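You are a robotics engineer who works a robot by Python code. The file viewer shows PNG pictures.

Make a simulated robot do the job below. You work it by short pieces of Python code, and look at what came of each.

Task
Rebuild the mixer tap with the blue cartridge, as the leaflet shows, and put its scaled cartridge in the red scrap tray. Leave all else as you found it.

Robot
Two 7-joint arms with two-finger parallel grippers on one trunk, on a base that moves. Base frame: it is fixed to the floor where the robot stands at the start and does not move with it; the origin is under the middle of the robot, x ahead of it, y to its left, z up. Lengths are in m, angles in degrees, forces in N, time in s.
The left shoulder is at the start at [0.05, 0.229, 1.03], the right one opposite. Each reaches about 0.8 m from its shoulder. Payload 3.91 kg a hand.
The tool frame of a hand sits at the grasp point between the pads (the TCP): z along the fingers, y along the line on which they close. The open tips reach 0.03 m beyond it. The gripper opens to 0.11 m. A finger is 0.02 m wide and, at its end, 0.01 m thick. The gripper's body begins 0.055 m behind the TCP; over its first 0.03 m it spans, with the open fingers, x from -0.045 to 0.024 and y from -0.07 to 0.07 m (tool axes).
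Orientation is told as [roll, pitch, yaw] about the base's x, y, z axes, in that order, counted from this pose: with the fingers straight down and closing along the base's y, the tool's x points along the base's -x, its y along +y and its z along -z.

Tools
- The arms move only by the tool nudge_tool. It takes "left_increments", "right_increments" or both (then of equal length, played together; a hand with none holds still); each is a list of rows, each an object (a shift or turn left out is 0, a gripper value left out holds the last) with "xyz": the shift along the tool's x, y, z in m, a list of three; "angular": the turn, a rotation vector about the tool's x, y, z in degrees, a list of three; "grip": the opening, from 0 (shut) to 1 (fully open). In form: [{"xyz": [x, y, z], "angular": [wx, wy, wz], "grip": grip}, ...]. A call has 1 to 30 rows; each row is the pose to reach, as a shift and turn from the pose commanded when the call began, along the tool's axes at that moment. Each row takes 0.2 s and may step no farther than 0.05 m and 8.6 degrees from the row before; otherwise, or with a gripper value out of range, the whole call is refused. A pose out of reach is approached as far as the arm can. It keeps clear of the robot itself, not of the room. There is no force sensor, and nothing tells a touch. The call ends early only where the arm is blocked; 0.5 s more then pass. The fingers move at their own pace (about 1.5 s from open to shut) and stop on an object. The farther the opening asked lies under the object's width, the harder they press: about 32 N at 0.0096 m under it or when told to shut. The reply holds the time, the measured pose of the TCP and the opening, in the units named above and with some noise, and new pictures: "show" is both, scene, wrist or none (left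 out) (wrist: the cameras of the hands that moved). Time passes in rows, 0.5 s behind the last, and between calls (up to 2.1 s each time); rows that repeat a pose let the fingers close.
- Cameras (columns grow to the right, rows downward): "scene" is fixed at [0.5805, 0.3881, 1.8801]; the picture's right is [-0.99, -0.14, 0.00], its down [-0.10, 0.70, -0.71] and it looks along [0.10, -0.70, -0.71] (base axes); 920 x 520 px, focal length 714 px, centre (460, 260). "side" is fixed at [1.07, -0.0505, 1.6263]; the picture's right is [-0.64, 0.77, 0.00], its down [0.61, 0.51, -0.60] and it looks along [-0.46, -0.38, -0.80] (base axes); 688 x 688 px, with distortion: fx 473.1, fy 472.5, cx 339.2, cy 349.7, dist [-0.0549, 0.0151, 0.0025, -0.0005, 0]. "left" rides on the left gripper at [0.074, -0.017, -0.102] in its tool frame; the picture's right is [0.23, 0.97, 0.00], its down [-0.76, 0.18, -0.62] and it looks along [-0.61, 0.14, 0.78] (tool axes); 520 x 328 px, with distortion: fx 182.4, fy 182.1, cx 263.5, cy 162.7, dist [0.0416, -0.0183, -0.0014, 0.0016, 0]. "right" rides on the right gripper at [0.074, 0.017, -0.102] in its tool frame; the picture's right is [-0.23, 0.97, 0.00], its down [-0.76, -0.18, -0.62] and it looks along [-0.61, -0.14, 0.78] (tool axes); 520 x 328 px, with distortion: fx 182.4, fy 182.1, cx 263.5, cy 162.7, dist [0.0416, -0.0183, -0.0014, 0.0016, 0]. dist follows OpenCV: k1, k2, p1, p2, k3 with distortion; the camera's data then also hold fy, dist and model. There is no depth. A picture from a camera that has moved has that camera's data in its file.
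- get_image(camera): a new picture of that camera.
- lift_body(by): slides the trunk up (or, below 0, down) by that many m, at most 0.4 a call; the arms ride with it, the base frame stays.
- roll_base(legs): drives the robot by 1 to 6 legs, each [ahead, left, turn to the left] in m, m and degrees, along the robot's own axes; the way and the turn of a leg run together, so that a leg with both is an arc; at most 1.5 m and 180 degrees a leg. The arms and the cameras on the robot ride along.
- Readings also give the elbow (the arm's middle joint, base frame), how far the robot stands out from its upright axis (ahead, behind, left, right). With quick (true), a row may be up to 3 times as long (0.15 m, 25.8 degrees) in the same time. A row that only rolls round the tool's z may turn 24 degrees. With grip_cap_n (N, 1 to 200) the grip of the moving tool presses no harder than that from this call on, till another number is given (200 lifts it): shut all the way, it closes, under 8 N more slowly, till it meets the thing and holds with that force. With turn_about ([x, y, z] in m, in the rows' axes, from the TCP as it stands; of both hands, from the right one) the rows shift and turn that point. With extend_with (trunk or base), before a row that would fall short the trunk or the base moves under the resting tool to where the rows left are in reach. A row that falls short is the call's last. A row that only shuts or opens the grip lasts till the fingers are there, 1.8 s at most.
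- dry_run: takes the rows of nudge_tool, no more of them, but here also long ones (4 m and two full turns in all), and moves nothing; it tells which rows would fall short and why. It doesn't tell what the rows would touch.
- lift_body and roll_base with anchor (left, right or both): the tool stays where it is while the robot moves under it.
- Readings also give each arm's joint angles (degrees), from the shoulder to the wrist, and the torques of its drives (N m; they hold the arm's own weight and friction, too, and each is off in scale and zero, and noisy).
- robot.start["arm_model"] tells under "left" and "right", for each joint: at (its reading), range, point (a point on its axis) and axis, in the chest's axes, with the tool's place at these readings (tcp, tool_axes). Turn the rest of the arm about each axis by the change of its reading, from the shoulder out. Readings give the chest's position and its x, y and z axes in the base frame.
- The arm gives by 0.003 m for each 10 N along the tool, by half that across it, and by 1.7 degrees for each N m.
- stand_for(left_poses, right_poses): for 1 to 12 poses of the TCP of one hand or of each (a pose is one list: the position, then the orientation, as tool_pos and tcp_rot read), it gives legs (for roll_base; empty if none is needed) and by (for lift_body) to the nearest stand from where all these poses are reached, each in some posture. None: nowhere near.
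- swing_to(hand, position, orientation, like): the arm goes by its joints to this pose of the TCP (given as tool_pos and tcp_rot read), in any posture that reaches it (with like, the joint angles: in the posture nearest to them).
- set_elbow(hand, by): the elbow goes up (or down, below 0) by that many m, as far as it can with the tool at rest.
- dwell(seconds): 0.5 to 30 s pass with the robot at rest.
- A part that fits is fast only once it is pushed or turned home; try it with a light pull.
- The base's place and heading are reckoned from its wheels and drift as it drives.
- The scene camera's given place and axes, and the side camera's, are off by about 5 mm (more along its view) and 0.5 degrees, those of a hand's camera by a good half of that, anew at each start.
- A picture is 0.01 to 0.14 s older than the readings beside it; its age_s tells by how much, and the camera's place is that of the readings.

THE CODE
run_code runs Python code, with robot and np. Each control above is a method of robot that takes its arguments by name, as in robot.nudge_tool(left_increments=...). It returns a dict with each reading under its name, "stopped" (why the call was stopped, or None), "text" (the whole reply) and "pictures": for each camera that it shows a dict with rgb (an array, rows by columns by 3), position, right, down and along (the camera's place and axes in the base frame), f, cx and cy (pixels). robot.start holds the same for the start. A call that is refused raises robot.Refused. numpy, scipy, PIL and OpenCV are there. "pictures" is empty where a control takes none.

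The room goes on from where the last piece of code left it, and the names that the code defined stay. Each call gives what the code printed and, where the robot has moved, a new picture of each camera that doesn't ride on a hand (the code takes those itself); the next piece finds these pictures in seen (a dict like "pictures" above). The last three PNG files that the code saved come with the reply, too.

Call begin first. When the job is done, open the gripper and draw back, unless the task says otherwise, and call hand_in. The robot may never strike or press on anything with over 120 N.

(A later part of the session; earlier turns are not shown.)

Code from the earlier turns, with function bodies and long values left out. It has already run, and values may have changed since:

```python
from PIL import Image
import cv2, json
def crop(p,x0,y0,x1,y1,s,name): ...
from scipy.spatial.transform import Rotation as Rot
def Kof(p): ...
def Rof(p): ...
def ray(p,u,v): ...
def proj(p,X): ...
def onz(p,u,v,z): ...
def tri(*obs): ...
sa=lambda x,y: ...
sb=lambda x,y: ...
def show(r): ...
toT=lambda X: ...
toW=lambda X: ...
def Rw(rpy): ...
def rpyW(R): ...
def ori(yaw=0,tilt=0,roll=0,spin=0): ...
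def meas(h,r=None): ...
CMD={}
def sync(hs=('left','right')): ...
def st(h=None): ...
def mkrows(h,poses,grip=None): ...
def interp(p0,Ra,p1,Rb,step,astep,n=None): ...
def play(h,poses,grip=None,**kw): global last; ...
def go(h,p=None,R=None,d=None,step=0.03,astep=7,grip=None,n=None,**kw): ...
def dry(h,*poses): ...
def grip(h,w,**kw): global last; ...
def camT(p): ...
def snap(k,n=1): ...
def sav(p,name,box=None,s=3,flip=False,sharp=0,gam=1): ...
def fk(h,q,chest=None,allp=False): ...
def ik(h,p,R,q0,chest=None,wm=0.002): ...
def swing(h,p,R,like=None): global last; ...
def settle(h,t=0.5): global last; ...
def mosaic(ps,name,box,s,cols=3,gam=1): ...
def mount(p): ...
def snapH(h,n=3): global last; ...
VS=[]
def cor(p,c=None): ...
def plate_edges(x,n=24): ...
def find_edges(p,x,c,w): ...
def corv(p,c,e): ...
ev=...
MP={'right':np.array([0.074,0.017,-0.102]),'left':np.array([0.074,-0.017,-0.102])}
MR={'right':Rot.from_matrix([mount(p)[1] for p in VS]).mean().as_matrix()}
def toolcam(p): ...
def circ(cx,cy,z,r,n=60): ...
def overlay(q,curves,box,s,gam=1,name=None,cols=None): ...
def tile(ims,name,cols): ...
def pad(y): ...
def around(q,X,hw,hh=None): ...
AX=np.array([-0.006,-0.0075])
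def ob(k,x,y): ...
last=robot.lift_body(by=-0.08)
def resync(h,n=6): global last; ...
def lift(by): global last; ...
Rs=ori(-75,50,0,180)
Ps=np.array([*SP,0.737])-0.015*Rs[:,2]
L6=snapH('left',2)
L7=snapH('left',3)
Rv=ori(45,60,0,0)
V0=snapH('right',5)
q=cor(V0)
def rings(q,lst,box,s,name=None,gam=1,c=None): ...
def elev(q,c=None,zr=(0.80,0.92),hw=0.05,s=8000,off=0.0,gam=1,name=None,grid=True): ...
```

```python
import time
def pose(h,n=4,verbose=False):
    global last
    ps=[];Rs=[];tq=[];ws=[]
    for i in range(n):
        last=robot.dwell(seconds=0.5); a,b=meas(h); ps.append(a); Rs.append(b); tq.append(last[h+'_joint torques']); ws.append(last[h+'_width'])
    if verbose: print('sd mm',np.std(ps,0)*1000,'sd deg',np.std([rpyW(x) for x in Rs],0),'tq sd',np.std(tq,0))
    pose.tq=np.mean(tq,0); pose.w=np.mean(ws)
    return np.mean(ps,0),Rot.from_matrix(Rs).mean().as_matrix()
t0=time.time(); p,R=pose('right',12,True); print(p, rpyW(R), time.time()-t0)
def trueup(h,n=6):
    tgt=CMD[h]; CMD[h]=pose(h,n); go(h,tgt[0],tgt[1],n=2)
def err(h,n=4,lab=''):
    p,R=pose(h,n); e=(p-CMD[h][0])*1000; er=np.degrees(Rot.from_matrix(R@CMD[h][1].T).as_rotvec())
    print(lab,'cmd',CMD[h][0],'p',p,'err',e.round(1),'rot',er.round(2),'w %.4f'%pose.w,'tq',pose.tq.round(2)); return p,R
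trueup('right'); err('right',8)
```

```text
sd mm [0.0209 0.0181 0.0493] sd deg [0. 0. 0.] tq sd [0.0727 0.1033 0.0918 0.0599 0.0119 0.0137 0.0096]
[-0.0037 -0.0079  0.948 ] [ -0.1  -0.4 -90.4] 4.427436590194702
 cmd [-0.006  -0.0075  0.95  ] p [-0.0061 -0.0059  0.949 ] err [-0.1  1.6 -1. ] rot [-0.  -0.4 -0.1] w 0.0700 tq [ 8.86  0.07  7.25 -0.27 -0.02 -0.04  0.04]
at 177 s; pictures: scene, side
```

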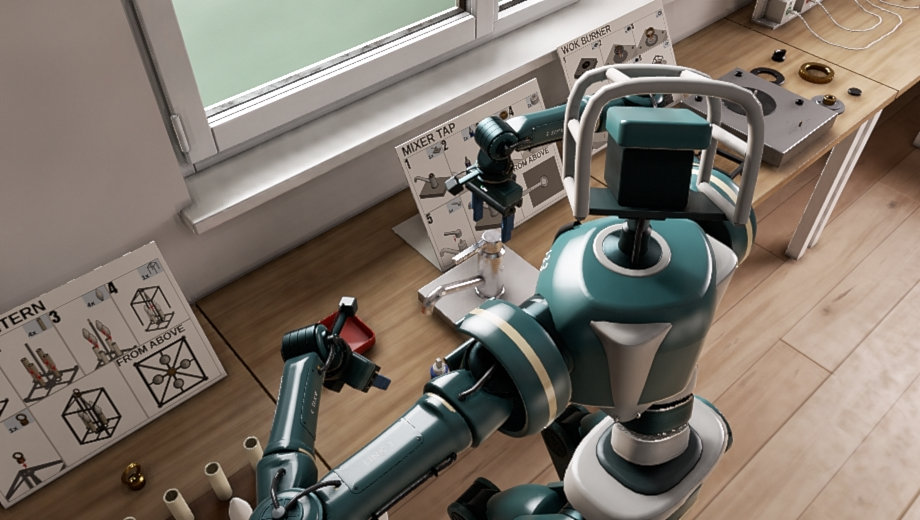

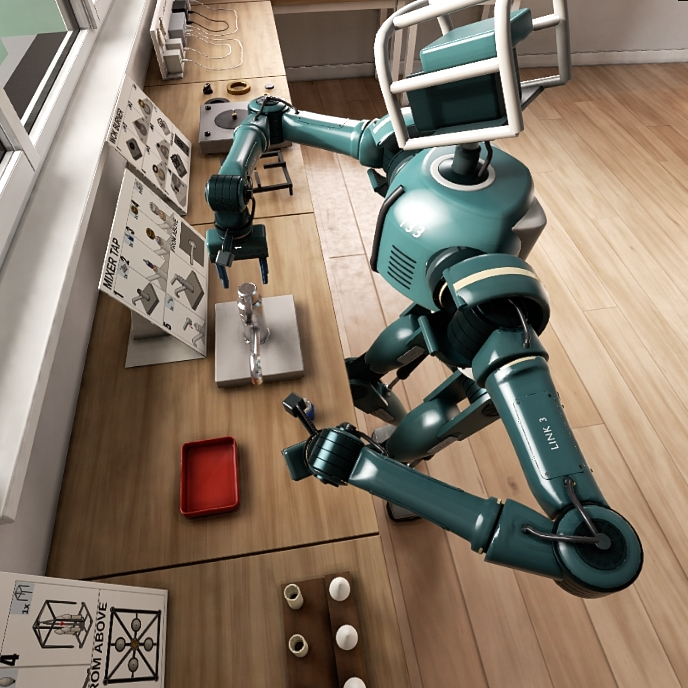

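```python
r=robot.get_image(camera='right'); print(r.keys(), r['text'])
def tool_from_cam(p):
    h=p['hand']; Rt=Rof(p).T@MR[h]; return p['position']-Rt@MP[h],Rt
for i,p in enumerate(VS):
    a,b=tool_from_cam(p); e=ev.reshape(-1,6)[i]
    print(i,'tool-cmd',((p['tp']-p['cmd'][0])*1000).round(1),'cam-cmd',((a-p['cmd'][0])*1000).round(1),'rot tool',np.degrees(Rot.from_matrix(p['tR']@p['cmd'][1].T).as_rotvec()).round(2),'rot cam',np.degrees(Rot.from_matrix(b@p['cmd'][1].T).as_rotvec()).round(2),'fit',(e[:3]*1000).round(1),np.degrees(e[3:]).round(2))
```

```text
dict_keys(['stopped', 'text', 'taken', 'pictures']) taken
0 tool-cmd [ 0.7 -0.3  0.6] cam-cmd [-0.3 -0.  -0.2] rot tool [ 0.1 -0.1  0.2] rot cam [-0.11 -0.12  0.21] fit [0.  0.1 0. ] [ 0.03 -0.    0.01]
1 tool-cmd [ 1.2 -0.2  0.6] cam-cmd [-1.  -0.1  0.3] rot tool [-0.22 -0.01  0.1 ] rot cam [-0.22 -0.01  0.2 ] fit [ 0.4 -0.   0. ] [-0.01 -0.09  0.02]
2 tool-cmd [1.1 0.  0.2] cam-cmd [ 0.1 -0.1  0.1] rot tool [0.01 0.22 0.1 ] rot cam [-0.08  0.21  0.17] fit [-0.2  0.1  0. ] [ 0.03  0.04 -0.03]
3 tool-cmd [0.8 0.2 0.4] cam-cmd [-0.5  0.5 -0.3] rot tool [-0.2 -0.   0.3] rot cam [-0.19 -0.07  0.22] fit [0.  0.1 0.1] [ 0.01 -0.   -0.01]
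4 tool-cmd [-0.6  1.4 -0. ] cam-cmd [-1.   1.4  0.1] rot tool [-0.19  0.12 -0.2 ] rot cam [-0.26  0.14 -0.22] fit [ 0.3 -0.   0.1] [ 0.   -0.08 -0.  ]
5 tool-cmd [ 0.   0.2 -0.5] cam-cmd [-0.6 -0.7 -0.2] rot tool [ 0.18 -0.3   0.08] rot cam [ 0.13 -0.21  0.08] fit [0.1 0.4 0.1] [ 0.1  -0.02  0.01]
6 tool-cmd [0.  0.  0.5] cam-cmd [-0.6  1.8  0.3] rot tool [-0.  -0.   0.2] rot cam [ 0.05 -0.05  0.19] fit [-0.  -0.3 -0.1] [-0.08 -0.    0.02]
7 tool-cmd [ 0.5 -0.2  0.6] cam-cmd [0.1 0.8 0.3] rot tool [ 0.   0.2 -0.2] rot cam [-0.09  0.08 -0.2 ] fit [ 0.  -0.1  0. ] [-0.02 -0.01  0.01]
8 tool-cmd [1.  0.4 1.5] cam-cmd [1.  0.4 0. ] rot tool [ 0.   0.  -0.2] rot cam [ 0.08  0.   -0.3 ] fit [-0.2 -0.4 -0.1] [-0.1   0.05  0.01]
9 tool-cmd [1.  0.9 0.5] cam-cmd [-0.1  0.8  0.7] rot tool [ 0.1  -0.19 -0.13] rot cam [ 0.06 -0.06 -0.17] fit [ 0.1 -0.1  0.1] [-0.04 -0.02  0.01]
10 tool-cmd [ 0.7  0.1 -1.1] cam-cmd [ 0.2  1.2 -0.1] rot tool [-0.18 -0.   -0.08] rot cam [-0.21  0.01 -0.13] fit [-0.  -0.1  0. ] [-0.02 -0.01 -0.01]
11 tool-cmd [ 1.  -0.2 -0.1] cam-cmd [ 0.6  0.3 -0.5] rot tool [0.09 0.   0.07] rot cam [ 0.08 -0.05  0.08] fit [-0.1  0.1  0.1] [ 0.03  0.02 -0.  ]
12 tool-cmd [ 0.7 -0.6  1. ] cam-cmd [ 0.7 -0.6 -0. ] rot tool [0.2 0.1 0.1] rot cam [0.3  0.17 0.18] fit [0.  0.1 0.1] [ 0.02 -0.   -0.01]
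13 tool-cmd [-0.2 -1.5  0.6] cam-cmd [ 0.4 -1.3  0.4] rot tool [ 0.2 -0.1  0. ] rot cam [ 0.11 -0.04  0.02] fit [0.  0.4 0.1] [ 0.09 -0.01  0.03]
14 tool-cmd [-0.2  0.3 -0.2] cam-cmd [0.5 0.2 0.5] rot tool [ 0.1 -0.1  0. ] rot cam [ 0.09 -0.14  0.02] fit [-0. -0. -0.] [-0.01  0.   -0.  ]
15 tool-cmd [ 0.1  0.1 -0.5] cam-cmd [1.1 1.8 0.4] rot tool [ 0.1 -0.1  0. ] rot cam [ 0.14 -0.11  0.02] fit [-0.4 -0.1 -0.2] [-0.05  0.1   0.02]
16 tool-cmd [ 0.5  0.9 -0.4] cam-cmd [0.3 0.3 0.1] rot tool [ 0.1 -0.1  0. ] rot cam [ 0.12 -0.01  0.06] fit [-0.   0.1 -0.1] [0.03 0.01 0.  ]
17 tool-cmd [ 0.8 -1.   0.4] cam-cmd [-0.7  0.8  0.1] rot tool [ 0.2 -0.1  0. ] rot cam [ 0.17 -0.09 -0.01] fit [ 0. -0. -0.] [-0.    0.    0.01]
18 tool-cmd [ 1.8 -0.2 -1. ] cam-cmd [ 0.6 -0.2 -0.2] rot tool [0.13 0.06 0.1 ] rot cam [ 0.16 -0.01 -0.07] fit [-0.1  0.  -0.1] [0.   0.03 0.01]
19 tool-cmd [-0.6  0.2 -1.4] cam-cmd [-0.3  0.5 -0.3] rot tool [0.13 0.06 0.1 ] rot cam [0.18 0.   0.1 ] fit [-0.  -0.1 -0.1] [-0.03  0.01 -0.01]
at 177 s; pictures: none, as the robot has not moved
```

```python
def snapH(h,n=2):
    ps=[robot.get_image(camera=h)['pictures'][h] for i in range(n)]
    p=camT(ps[-1]); p['rgb']=np.mean([q['rgb'] for q in ps],0).round().astype(np.uint8)
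    p['hand']=h; p['cmd']=CMD[h]; p['tp'],p['tR']=tool_from_cam(p); p['w']=last[h+'_width']; return p
def pose(h):
    p=snapH(h,1); return p['tp'],p['tR']
def err(h,lab=''):
    p,R=pose(h); e=(p-CMD[h][0])*1000; er=np.degrees(Rot.from_matrix(R@CMD[h][1].T).as_rotvec()); e2=(meas(h)[0]-CMD[h][0])*1000
    print(lab,'cmd',CMD[h][0],'camerr',e.round(1),'toolerr',e2.round(1),'rot',er.round(2),'w',last[h+'_width'],'tq',last[h+'_joint torques']); return p,R
es=[];rs=[]
for z in [0.96,0.945,0.955,0.94,0.93]:
    go('right',[*AX,z],step=0.01); p,R=err('right'); es.append((p-CMD['right'][0]+meas('right')[0]-CMD['right'][0])/2); rs.append(Rot.from_matrix(R@CMD['right'][1].T).as_rotvec())
print(np.mean(es,0)*1000,np.degrees(np.mean(rs,0)))
def rebase(h,dp,dr):
    tgt=CMD[h]; CMD[h]=(tgt[0]+dp,Rot.from_rotvec(dr).as_matrix()@tgt[1]); go(h,tgt[0],tgt[1],n=2)
rebase('right',np.mean(es,0),np.mean(rs,0)); err('right')
go('right',[*AX,0.906],step=0.006); err('right'); G=snapH('right')
overlay(cor(G),[circ(*AX,0.901,0.017),circ(*AX,0.898,0.019),circ(*AX,0.864,0.027)],(180,40,360,190),6,name='r.png')
```

```text
cmd [-0.006  -0.0075  0.96  ] camerr [-1.8  1.2  0. ] toolerr [-1.3  1.9  0.1] rot [ 0.04 -0.29 -0.05] w 0.07 tq [8.83, 0.47, 7.49, 0.01, -0.01, 0.03, 0.09]
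 cmd [-0.006  -0.0075  0.945 ] camerr [-2.1  1.3 -0.3] toolerr [-1.7  0.2 -0.6] rot [-0.05 -0.31 -0.1 ] w 0.07 tq [8.74, 0.67, 7.17, 0.26, -0.07, -0.08, 0.05]
 cmd [-0.006  -0.0075  0.955 ] camerr [-0.7  2.   0.7] toolerr [-0.8  3.   0.6] rot [-0.07 -0.38 -0.12] w 0.07 tq [9.03, 0.3, 7.35, -0.34, 0.08, 0.04, -0.02]
 cmd [-0.006  -0.0075  0.94  ] camerr [-1.6  2.2 -0.3] toolerr [-1.1  2.1 -0.5] rot [-0.02 -0.37 -0.17] w 0.07 tq [8.5, 0.36, 7.03, -0.29, -0.12, -0.16, 0.04]
 cmd [-0.006  -0.0075  0.93  ] camerr [-1.9  2.1 -0.7] toolerr [-2.3  1.3 -0.6] rot [-0.04 -0.34 -0.09] w 0.07 tq [8.7, 0.38, 7.08, 0.23, -0.1, -0.15, 0.06]
[-1.5246  1.7423 -0.1469] [-0.03   -0.3384 -0.1046]
 cmd [-0.006  -0.0075  0.93  ] camerr [-0.2  0.6  1. ] toolerr [-0.1 -0.  -1. ] rot [ 0.32  0.09 -0.09] w 0.07 tq [8.85, 0.73, 7.47, -0.25, 0.0, -0.03, -0.03]
 cmd [-0.006  -0.0075  0.906 ] camerr [-0.7 -0.   0.1] toolerr [-0.3 -0.1  1.4] rot [ 0.32  0.13 -0.14] w 0.07 tq [8.98, 0.89, 7.3, 0.43, -0.07, -0.11, 0.01]
at 182 s; pictures: scene, side, r.png
```

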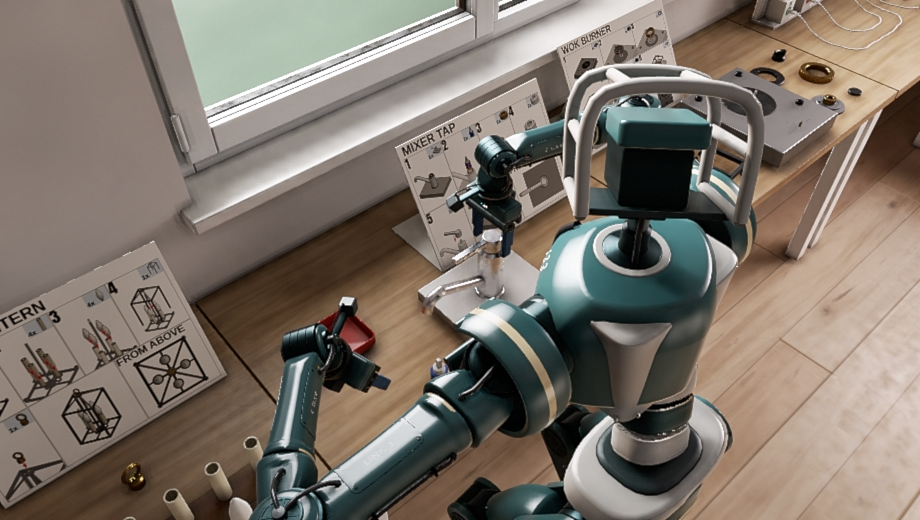

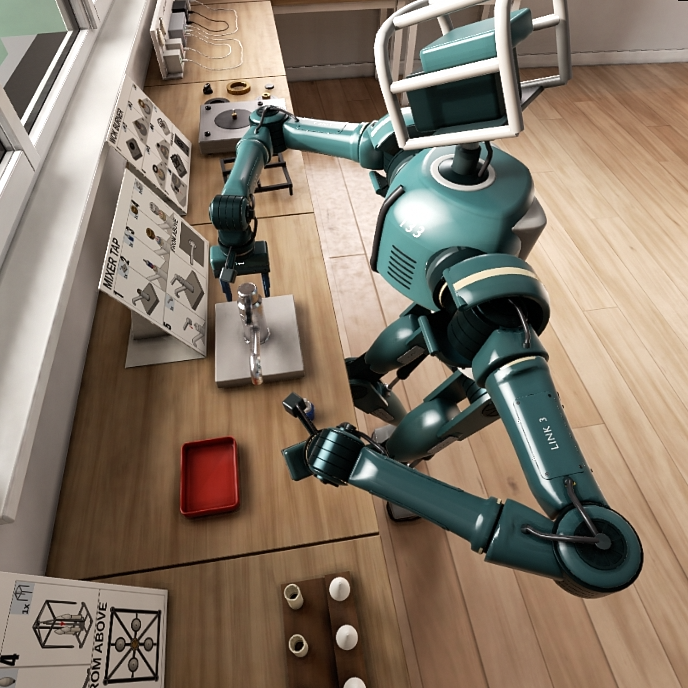

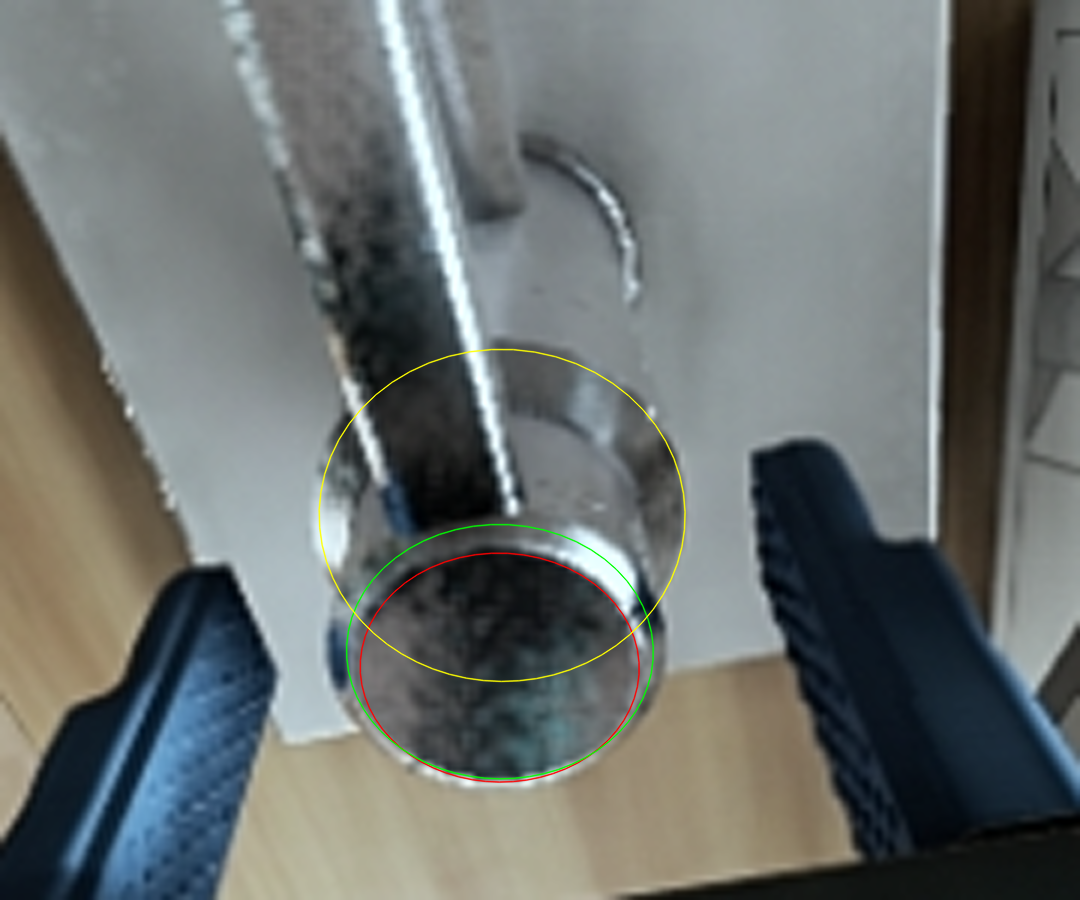

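```python
grip('right',0.048); grip('right',0); settle('right'); err('right'); GL0=snapH('right'); PL=CMD['right']
ims=[GL0]
for dz in [0.002,0.002,0.002,0.003]:
    go('right',d=[0,0,dz],step=0.002); err('right'); ims.append(snapH('right'))
mosaic(ims,'m.png',(205,50,325,190),4,3)
```

```text
cmd [-0.006  -0.0075  0.906 ] camerr [-0.6 -0.1  0.1] toolerr [-0.1 -0.1  1.4] rot [ 0.33  0.12 -0.16] w 0.0413 tq [8.92, 0.16, 7.42, 0.34, -0.01, -0.02, 0.04]
 cmd [-0.006  -0.0075  0.908 ] camerr [-0.7 -0.1 -1.9] toolerr [-0.1 -0.1 -0.6] rot [ 0.33  0.13 -0.16] w 0.0413 tq [10.53, 1.04, 9.18, 0.82, 0.15, 0.22, 0.1]
 cmd [-0.006  -0.0075  0.91  ] camerr [-0.7 -0.1 -3.9] toolerr [-0.1 -0.1 -2.6] rot [ 0.33  0.13 -0.15] w 0.0413 tq [11.8, 1.2, 11.23, 0.91, 0.11, 0.39, 0.1]
 cmd [-0.006  -0.0075  0.912 ] camerr [-0.6 -0.9 -0.5] toolerr [-0.  -0.8 -0.3] rot [ 0.35  0.02 -0.08] w 0.0413 tq [9.61, 0.14, 7.73, 0.0, -0.14, -0.07, 0.02]
 cmd [-0.006  -0.0075  0.915 ] camerr [ 0.  -0.9 -0.2] toolerr [ 0.9 -0.9 -0.5] rot [ 0.24  0.1  -0.08] w 0.0413 tq [9.51, 0.74, 7.84, 0.5, -0.09, 0.0, 0.06]
at 186 s; pictures: scene, side, m.png
```

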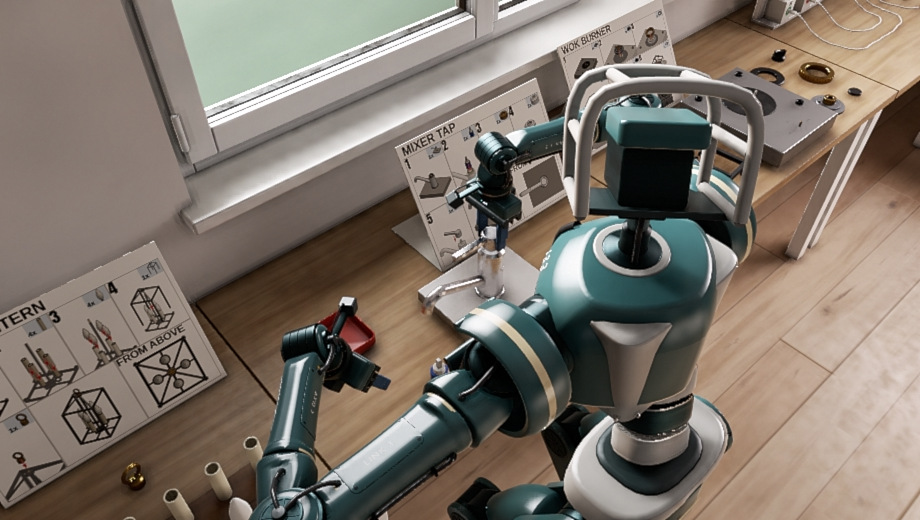

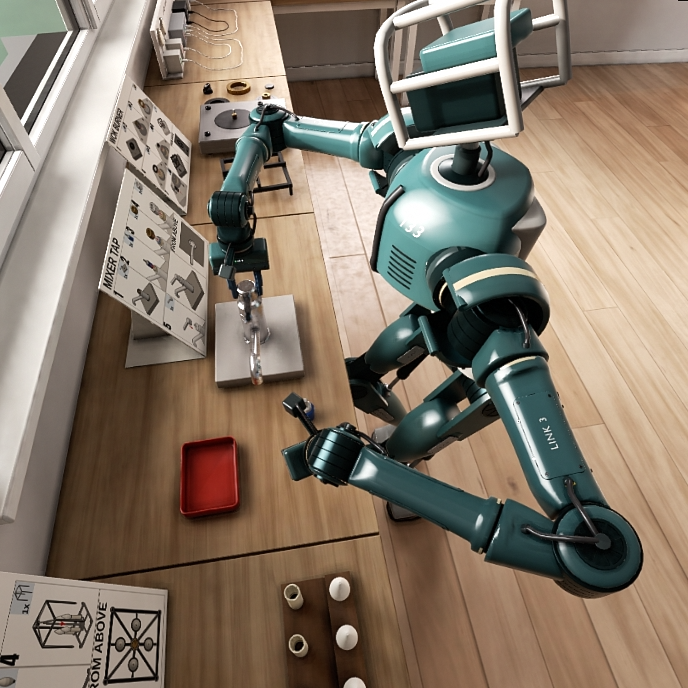

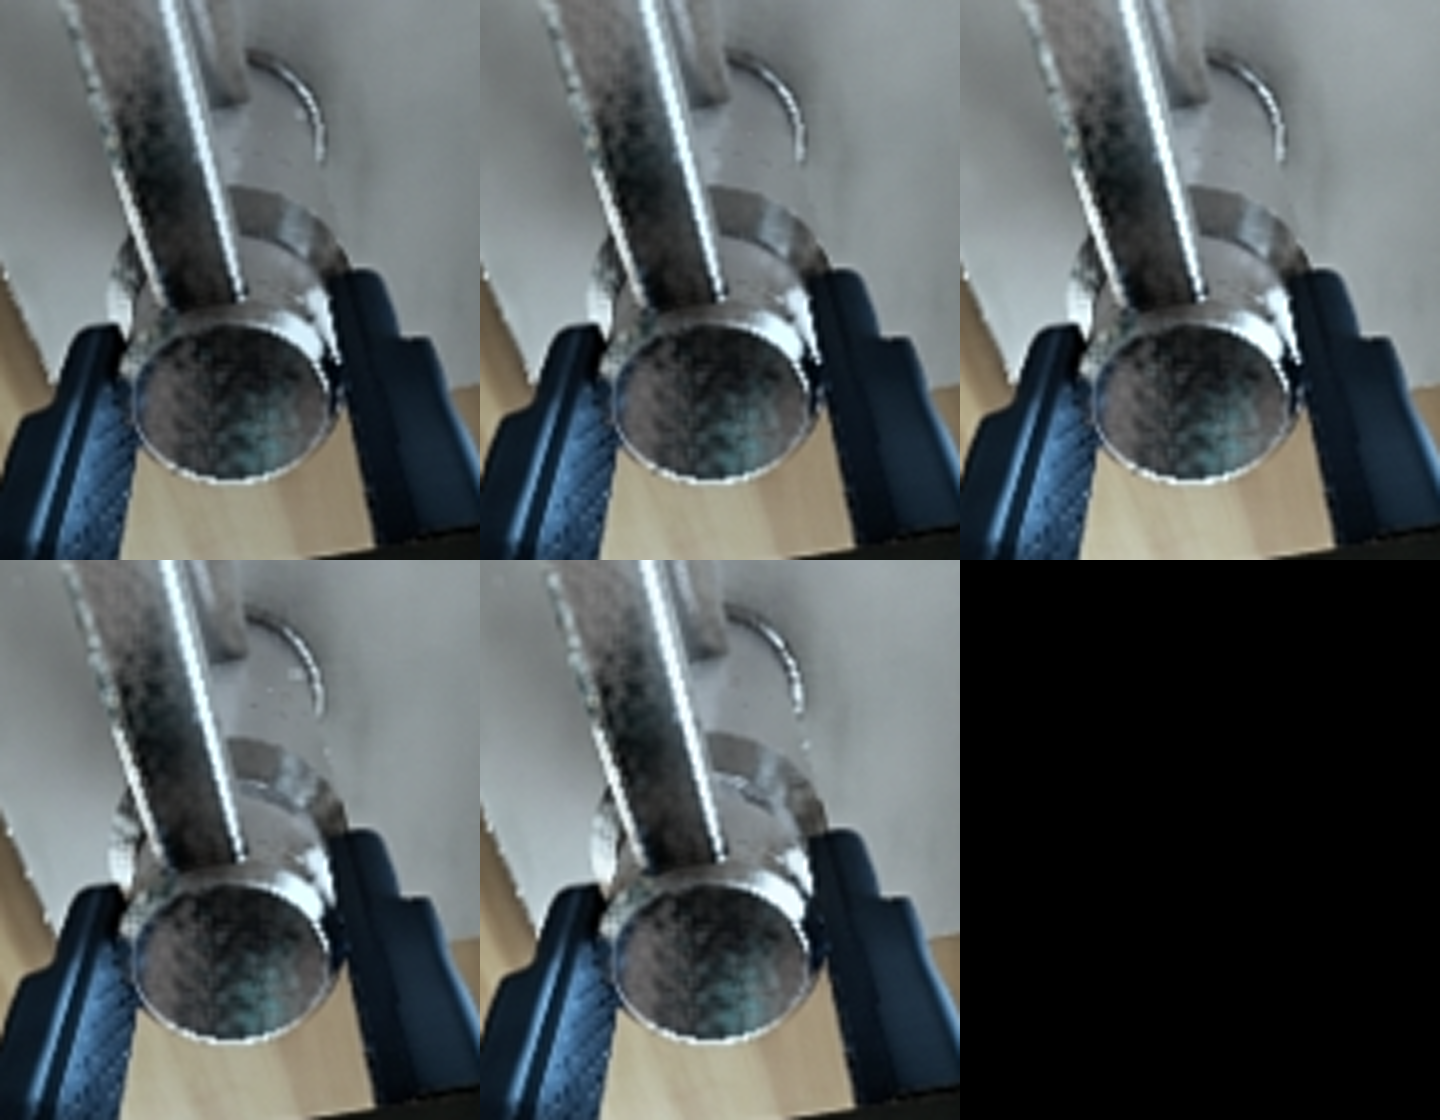

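```python
go('right',[*AX,0.935],step=0.004); err('right'); GL1=snapH('right'); go('right',[*AX,0.96],step=0.008); GL2=snapH('right')
go('right',[0.03,-0.15,0.95],step=0.02); st('right')
PKL=np.array([0.04,-0.36])
go('right',[0.04,-0.22,0.87],step=0.02); go('right',[*PKL,0.80],step=0.02); st('right'); err('right'); GL3=snapH('right')
mosaic([GL1,GL2,GL3],'m.png',(185,0,345,190),3,3)
```

```text
cmd [-0.006  -0.0075  0.935 ] camerr [-0.9 -0.2  0.2] toolerr [ 0.5 -0.2 -0.3] rot [0.22 0.05 0.01] w 0.0413 tq [9.18, -0.04, 7.69, 0.04, 0.06, 0.02, 0.05]
right p [ 0.0314 -0.1512  0.9488] rpy [  0.1   0.3 -90.4] err mm [ 1.4 -1.2 -1.2] rot err [ 0.3 -0.1 -0.1] w 0.0413 q [87.6, 56.0, -82.7, 107.4, -89.5, 95.2, -38.3] tq [8.9, -0.11, 7.73, 0.2, -0.07, 0.07, 0.1] elb [-0.17 -0.37  1.11]
right p [ 0.0408 -0.3606  0.7988] rpy [  0.1   0.3 -90.4] err mm [ 0.8 -0.6 -1.2] rot err [ 0.3 -0.1 -0.1] w 0.0413 q [71.1, 70.0, -88.4, 83.4, -94.4, 73.2, -75.6] tq [7.55, 4.55, 7.45, 0.76, -0.05, -0.05, 0.12] elb [-0.24 -0.41  1.08]
 cmd [ 0.04 -0.36  0.8 ] camerr [ 1.3  0.2 -0.8] toolerr [ 0.8 -0.6 -1.2] rot [ 0.38  0.07 -0.1 ] w 0.0413 tq [7.55, 4.55, 7.45, 0.76, -0.05, -0.05, 0.12]
at 194 s; pictures: scene, side, m.png
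```

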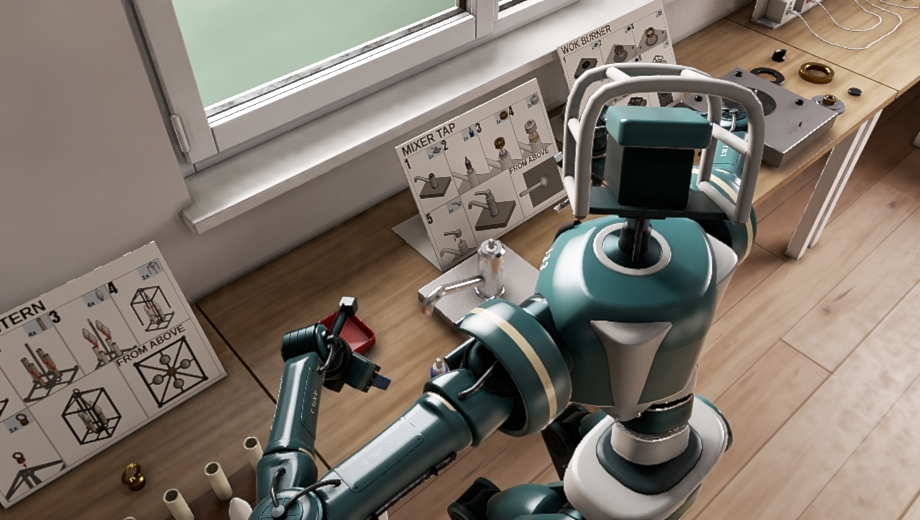

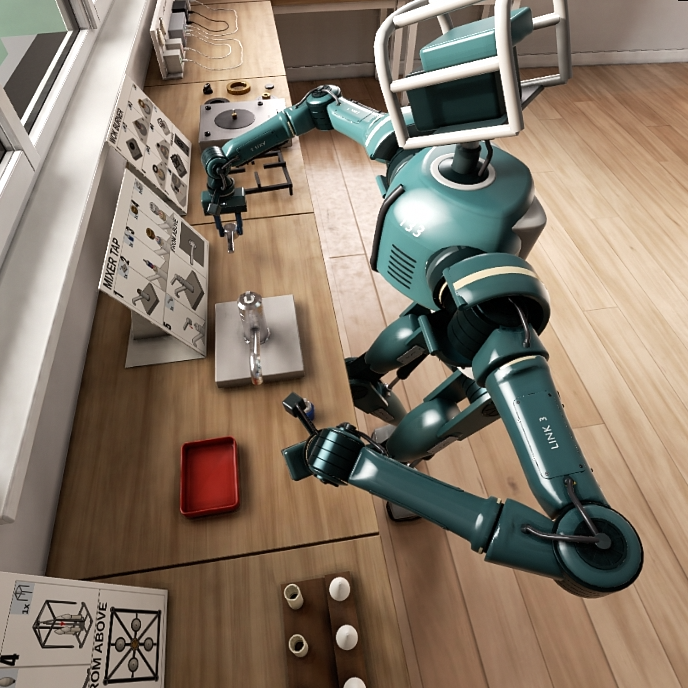

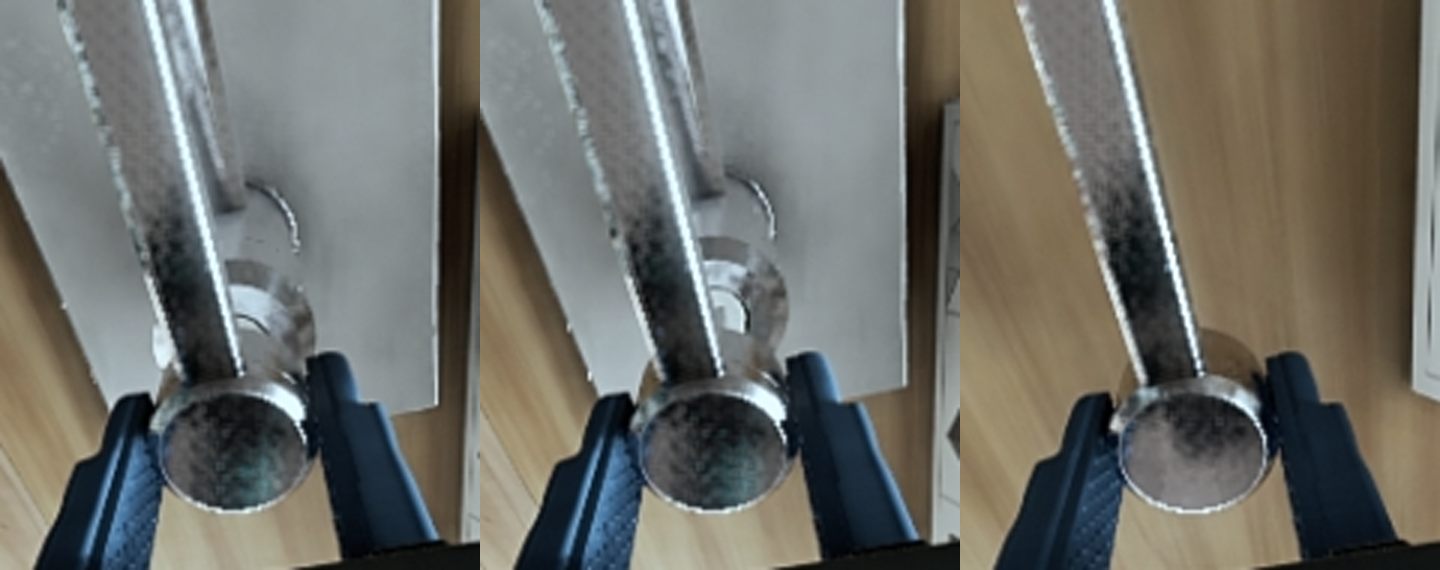

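```python
def jac(h,q):
    p0,Ra=fk(h,q); J=np.zeros((6,7))
    for i in range(7):
        qq=np.array(q,float); qq[i]+=0.1; p1,Rb=fk(h,qq); J[:3,i]=(p1-p0)/np.radians(.1); J[3:,i]=Rot.from_matrix(Rb@Ra.T).as_rotvec()/np.radians(.1)
    return J
def tq(h): return np.array(last[h+'_joint torques'])
def wrench(h,t0):
    "force and moment that the hand puts on the world"
    J=jac(h,last[h+'_joint angles']); W=1/np.array([.4,.4,.4,.35,.08,.08,.05])
    A=np.vstack([J.T*W[:,None],np.diag([1/20]*3+[1/.5]*3)]); return np.linalg.lstsq(A,np.r_[(tq(h)-t0)*W,np.zeros(6)],rcond=None)[0]
def down(h,zmin,step=0.0015,fmax=4,t0=None,verbose=True):
    t0=tq(h) if t0 is None else t0
    while CMD[h][0][2]>zmin+1e-6:
        go(h,d=[0,0,-min(step,CMD[h][0][2]-zmin)],step=step*1.01); w=wrench(h,t0); p,R=pose(h)
        if verbose: print('z %.4f'%CMD[h][0][2],'err',((p-CMD[h][0])*1000).round(1),'F',w[:3].round(1),'M',w[3:].round(2))
        if -w[2]>fmax: return True
    return False
go('right',[*PKL,0.762],step=0.008); go('right',[*PKL,0.758],step=0.004); down('right',0.738)
```

```text
z 0.7565 err [ 0.6  0.3 -2. ] F [ 0.2  0.1 -0.1] M [-0.04  0.05 -0.04]
z 0.7550 err [-0.1  1.1 -1.9] F [0.2 0.5 0.4] M [-0.05  0.08 -0.02]
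z 0.7535 err [ 0.3 -0.  -1.4] F [0.4 0.1 0. ] M [-0.    0.11 -0.02]
z 0.7520 err [ 2.  -0.9 -1.4] F [ 0.3  0.1 -0.1] M [-0.03  0.08 -0.02]
z 0.7505 err [ 2.   2.2 -1.9] F [-1.7  1.   1.1] M [-0.29 -0.28 -0.08]
z 0.7490 err [-0.4  1.1 -1.1] F [-0.1  0.4  0.2] M [-0.1   0.01 -0.04]
z 0.7475 err [ 0.2  1.2 -1.7] F [-0.3  0.3  0.1] M [-0.06 -0.05 -0.04]
z 0.7460 err [-0.8  0.1 -1.3] F [-0.7  0.5  0.1] M [-0.14 -0.12 -0.04]
z 0.7445 err [-0.8  0.1  0.2] F [ 1.5 -0.3 -3.4] M [0.09 0.18 0.03]
z 0.7430 err [-0.8  0.1  1.7] F [ 3.2 -0.4 -7.6] M [0.17 0.22 0.02]
at 201 s; pictures: scene, side
```

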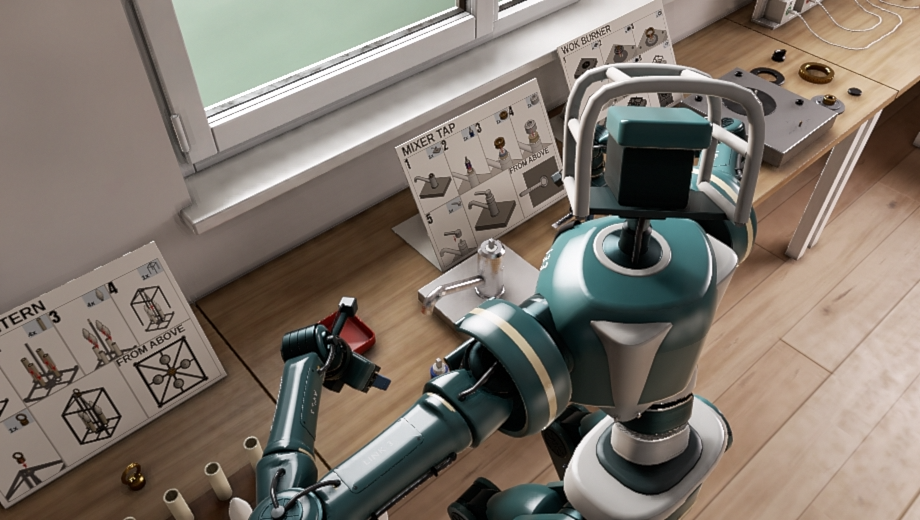

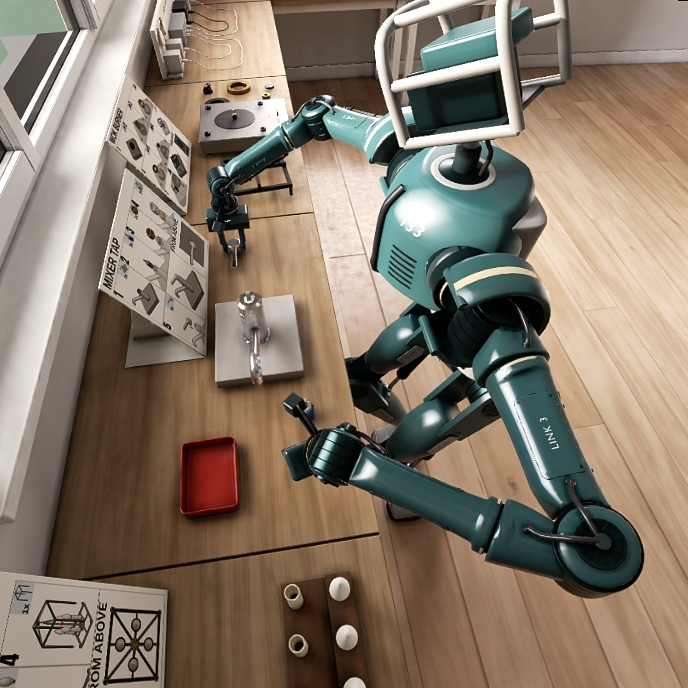

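```python
go('right',[*PKL,0.7455],step=0.003); err('right'); PLpark=CMD['right']; GL4=snapH('right')
grip('right',0.046); grip('right',0.07); settle('right'); GL5=snapH('right'); err('right')
go('right',[*PKL,0.82],step=0.012); GL6=snapH('right')
mosaic([GL4,GL5,GL6],'m.png',(185,0,345,190),3,3)
```

```text
cmd [ 0.04   -0.36    0.7455] camerr [-0.9  0.1 -0.8] toolerr [ 1.8  0.5 -0.5] rot [ 0.32  0.08 -0.08] w 0.0413 tq [7.67, 5.65, 6.75, 0.51, -0.06, 0.07, 0.09]
 cmd [ 0.04   -0.36    0.7455] camerr [-0.9  0.1 -0.8] toolerr [ 1.6  0.5 -0.5] rot [ 0.32  0.08 -0.08] w 0.0706 tq [7.42, 5.28, 6.47, 0.28, 0.01, -0.01, 0.04]
at 205 s; pictures: scene, side, m.png
```

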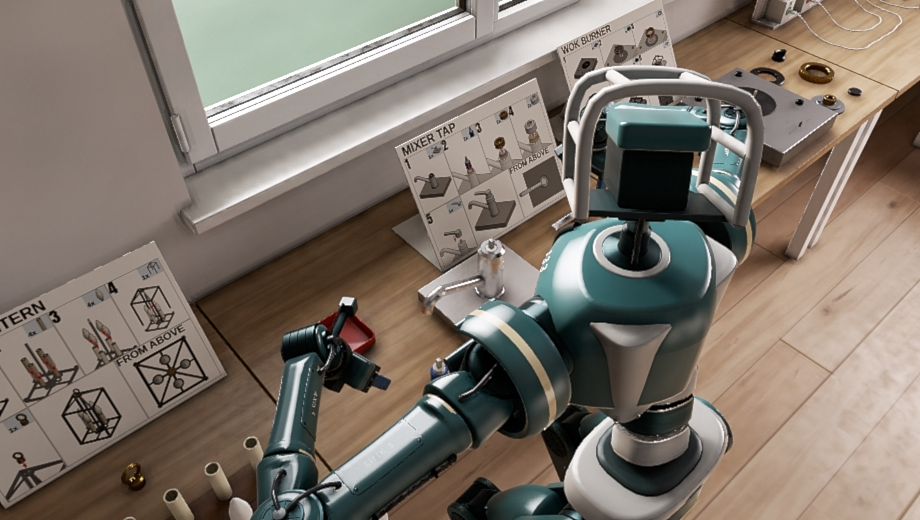

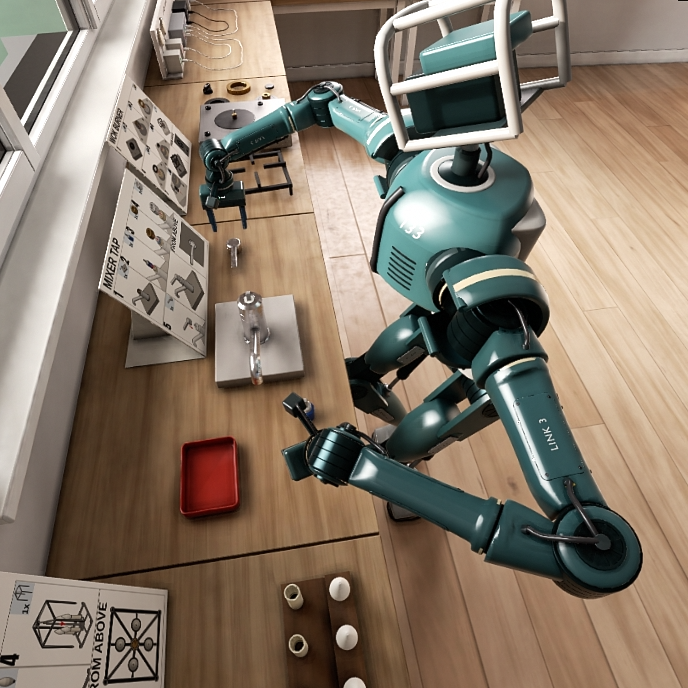

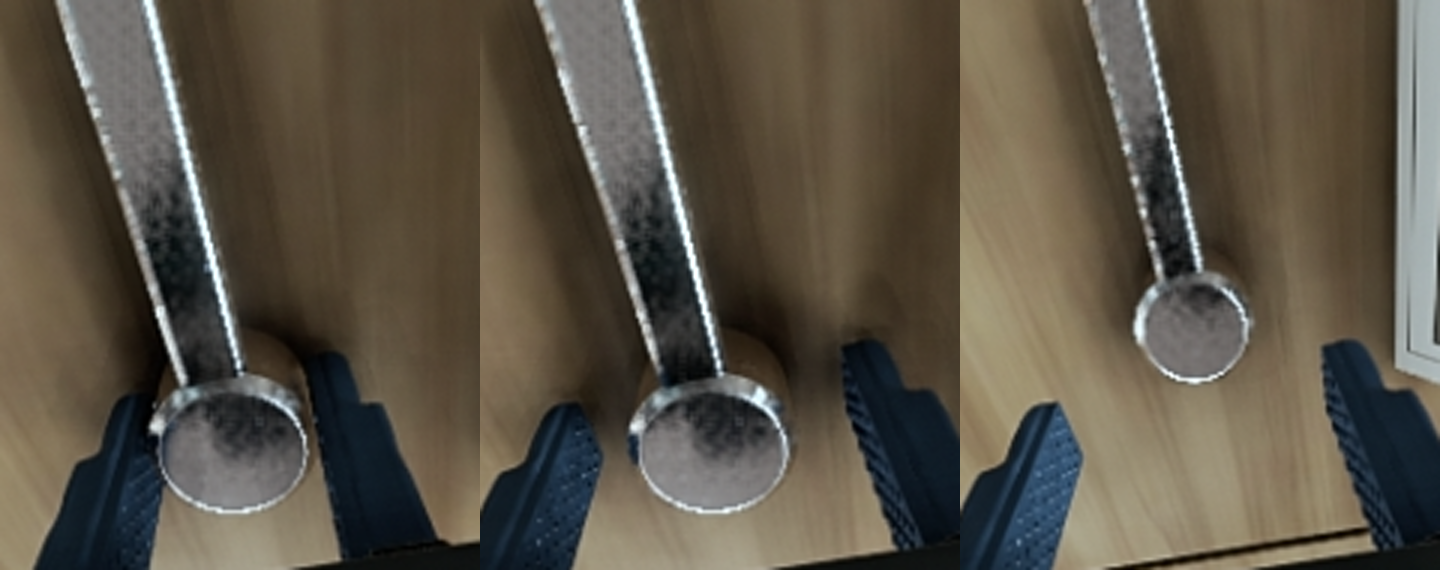

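```python
go('right',[0.04,-0.22,0.87],step=0.02); go('right',[0.03,-0.15,0.95],step=0.02); go('right',[*AX,0.95],step=0.02,grip=0.08/0.11); err('right'); st('right')
go('right',[*AX,0.915],step=0.01); err('right'); A1=snapH('right')
go('right',[*AX,0.874],step=0.008); err('right'); A2=snapH('right')
tile([rings(cor(p),[(0.871,0.02),(0.864,0.027),(0.89,0.005)],(205,50,325,190),6) for p in (A1,A2)],'m.png',2)
```

```text
cmd [-0.006  -0.0075  0.95  ] camerr [-0.   1.1 -0. ] toolerr [-0.6 -0.3  0.6] rot [ 0.13 -0.07 -0.09] w 0.0807 tq [9.17, 0.33, 7.37, -0.25, 0.02, -0.04, 0.06]
right p [-0.0066 -0.0078  0.9506] rpy [  0.1   0.2 -90.4] err mm [-0.6 -0.3  0.6] rot err [ 0.2 -0.1 -0.1] w 0.0807 q [88.5, 36.3, -84.1, 112.0, -89.3, 94.9, -13.8] tq [9.17, 0.33, 7.37, -0.25, 0.02, -0.04, 0.06] elb [-0.1  -0.29  1.11]
 cmd [-0.006  -0.0075  0.915 ] camerr [-1.3  0.4  0.9] toolerr [-0.5  0.1  0.2] rot [ 0.3  -0.   -0.04] w 0.0807 tq [8.73, -0.17, 7.09, 0.53, -0.12, -0.11, 0.1]
 cmd [-0.006  -0.0075  0.874 ] camerr [-0.5 -0.2 -0.2] toolerr [ 0.5 -0.6  0.3] rot [ 0.3   0.05 -0.  ] w 0.0807 tq [8.68, 0.04, 7.21, 0.81, -0.09, -0.12, 0.04]
at 214 s; pictures: scene, side, m.png
```

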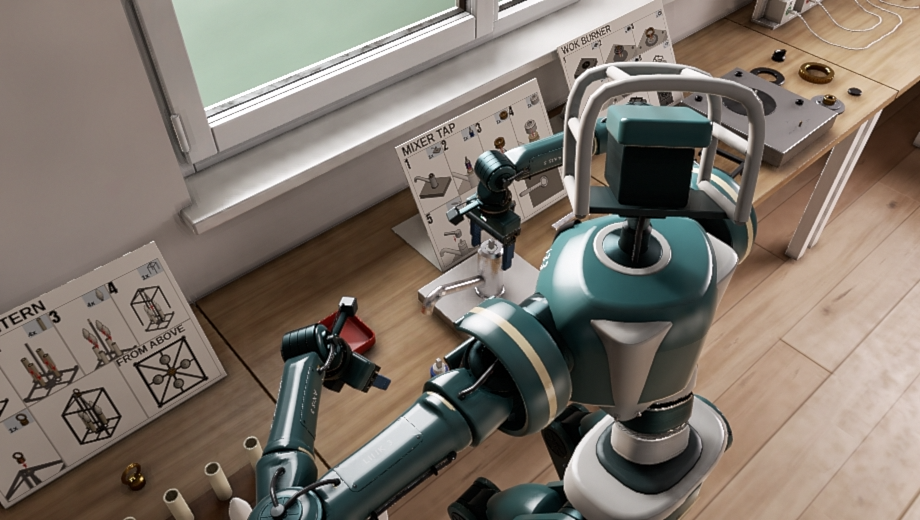

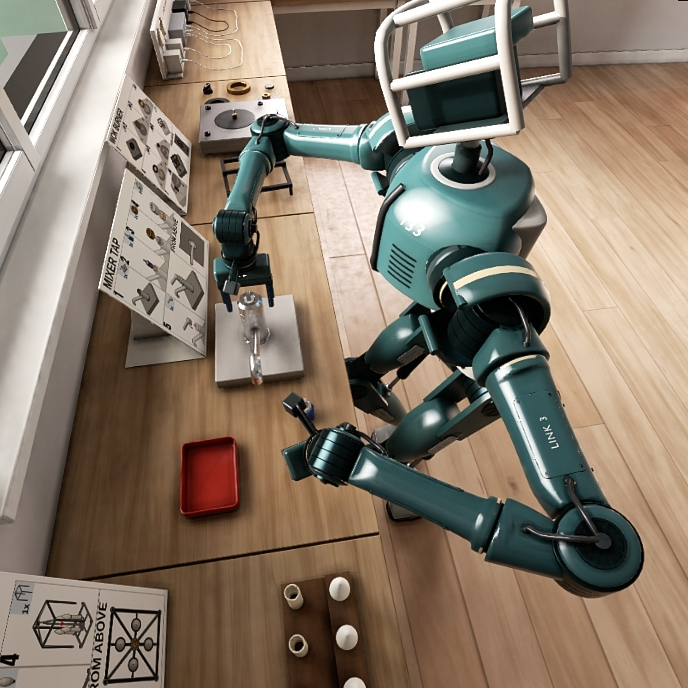

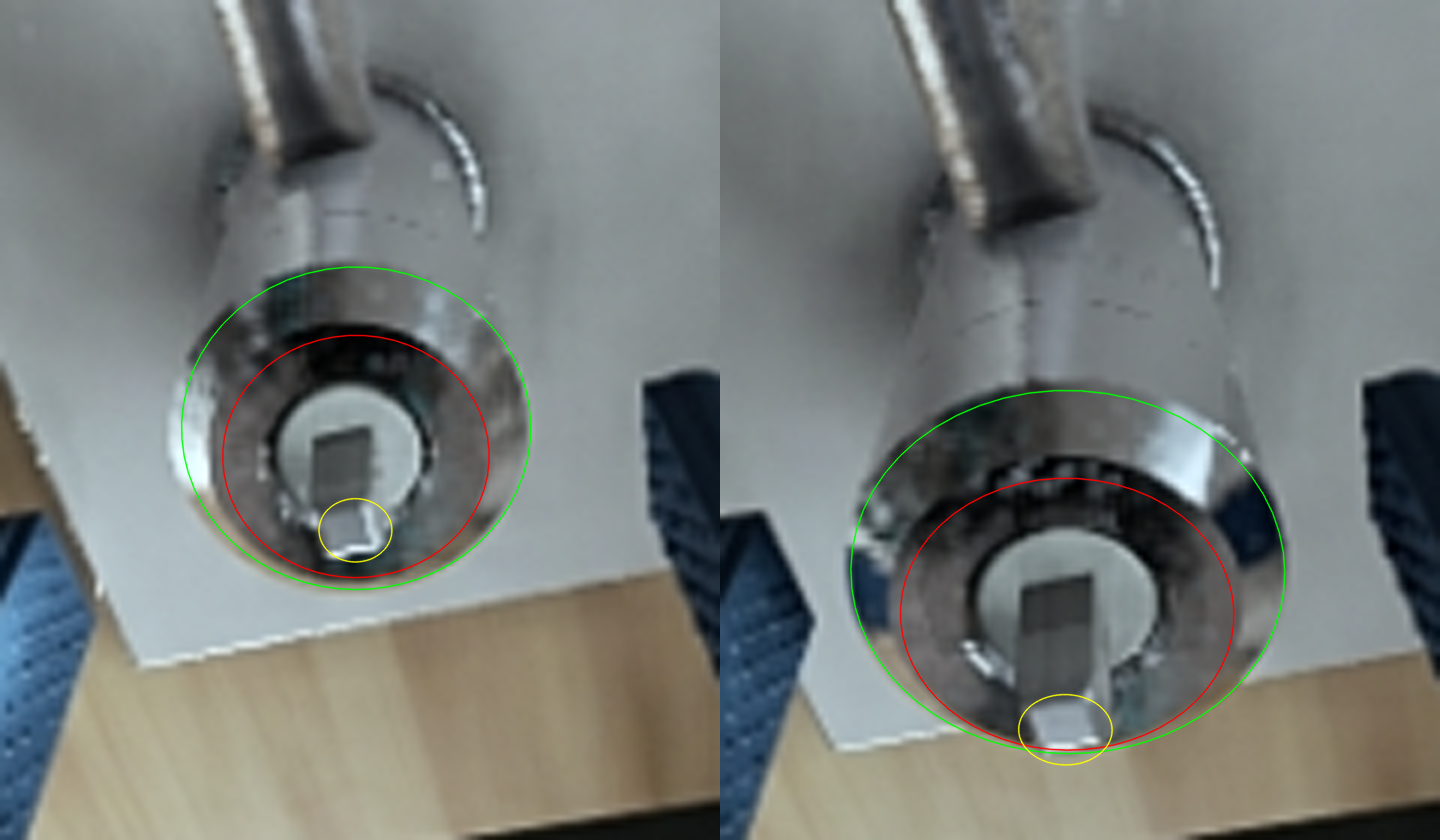

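```python
t0=tq('right'); grip('right',0.062); grip('right',0); settle('right'); err('right'); print(wrench('right',t0)); GC0=snapH('right'); PC=CMD['right']
def up(h,dzs,t0=None,fmax=30):
    t0=tq(h) if t0 is None else t0; out=[]
    for dz in dzs:
        go(h,d=[0,0,dz],step=0.002); w=wrench(h,t0); s=snapH(h); out.append(s)
        print('z %.4f'%CMD[h][0][2],'err',((s['tp']-CMD[h][0])*1000).round(1),'F',w[:3].round(1),'M',w[3:].round(2),'w',last[h+'_width'])
        if w[2]>fmax: break
    return out
ims=up('right',[0.0015,0.0015,0.0015,0.0015,0.0015],fmax=22)
mosaic([GC0]+ims,'m.png',(205,50,325,190),4,3)
```

```text
cmd [-0.006  -0.0075  0.874 ] camerr [-0.5 -0.1 -0.2] toolerr [ 0.4 -0.5  0.2] rot [0.3  0.05 0.  ] w 0.0542 tq [8.89, 0.53, 7.26, 0.96, 0.01, -0.05, -0.01]
[-0.6489 -1.4774  0.8525  0.2302 -0.0079  0.0487]
z 0.8755 err [-0.5 -0.1 -1.7] F [-1.8 -2.   6. ] M [ 0.16 -0.06 -0.03] w 0.0542
z 0.8770 err [-0.2  1.2 -1. ] F [-0.1  0.7 -1. ] M [-0.13 -0.08 -0.05] w 0.0542
z 0.8785 err [-0.8  0.4 -0.5] F [-0.2 -0.9  0.5] M [ 0.18 -0.05 -0.01] w 0.0542
z 0.8800 err [-1.5  0.1 -1.6] F [-0.7 -1.   1.3] M [ 0.12 -0.07 -0.04] w 0.0542
z 0.8815 err [-1.4 -0.3 -0.7] F [-0.3 -0.8  1.4] M [ 0.09  0.03 -0.06] w 0.0542
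at 219 s; pictures: scene, side, m.png
```

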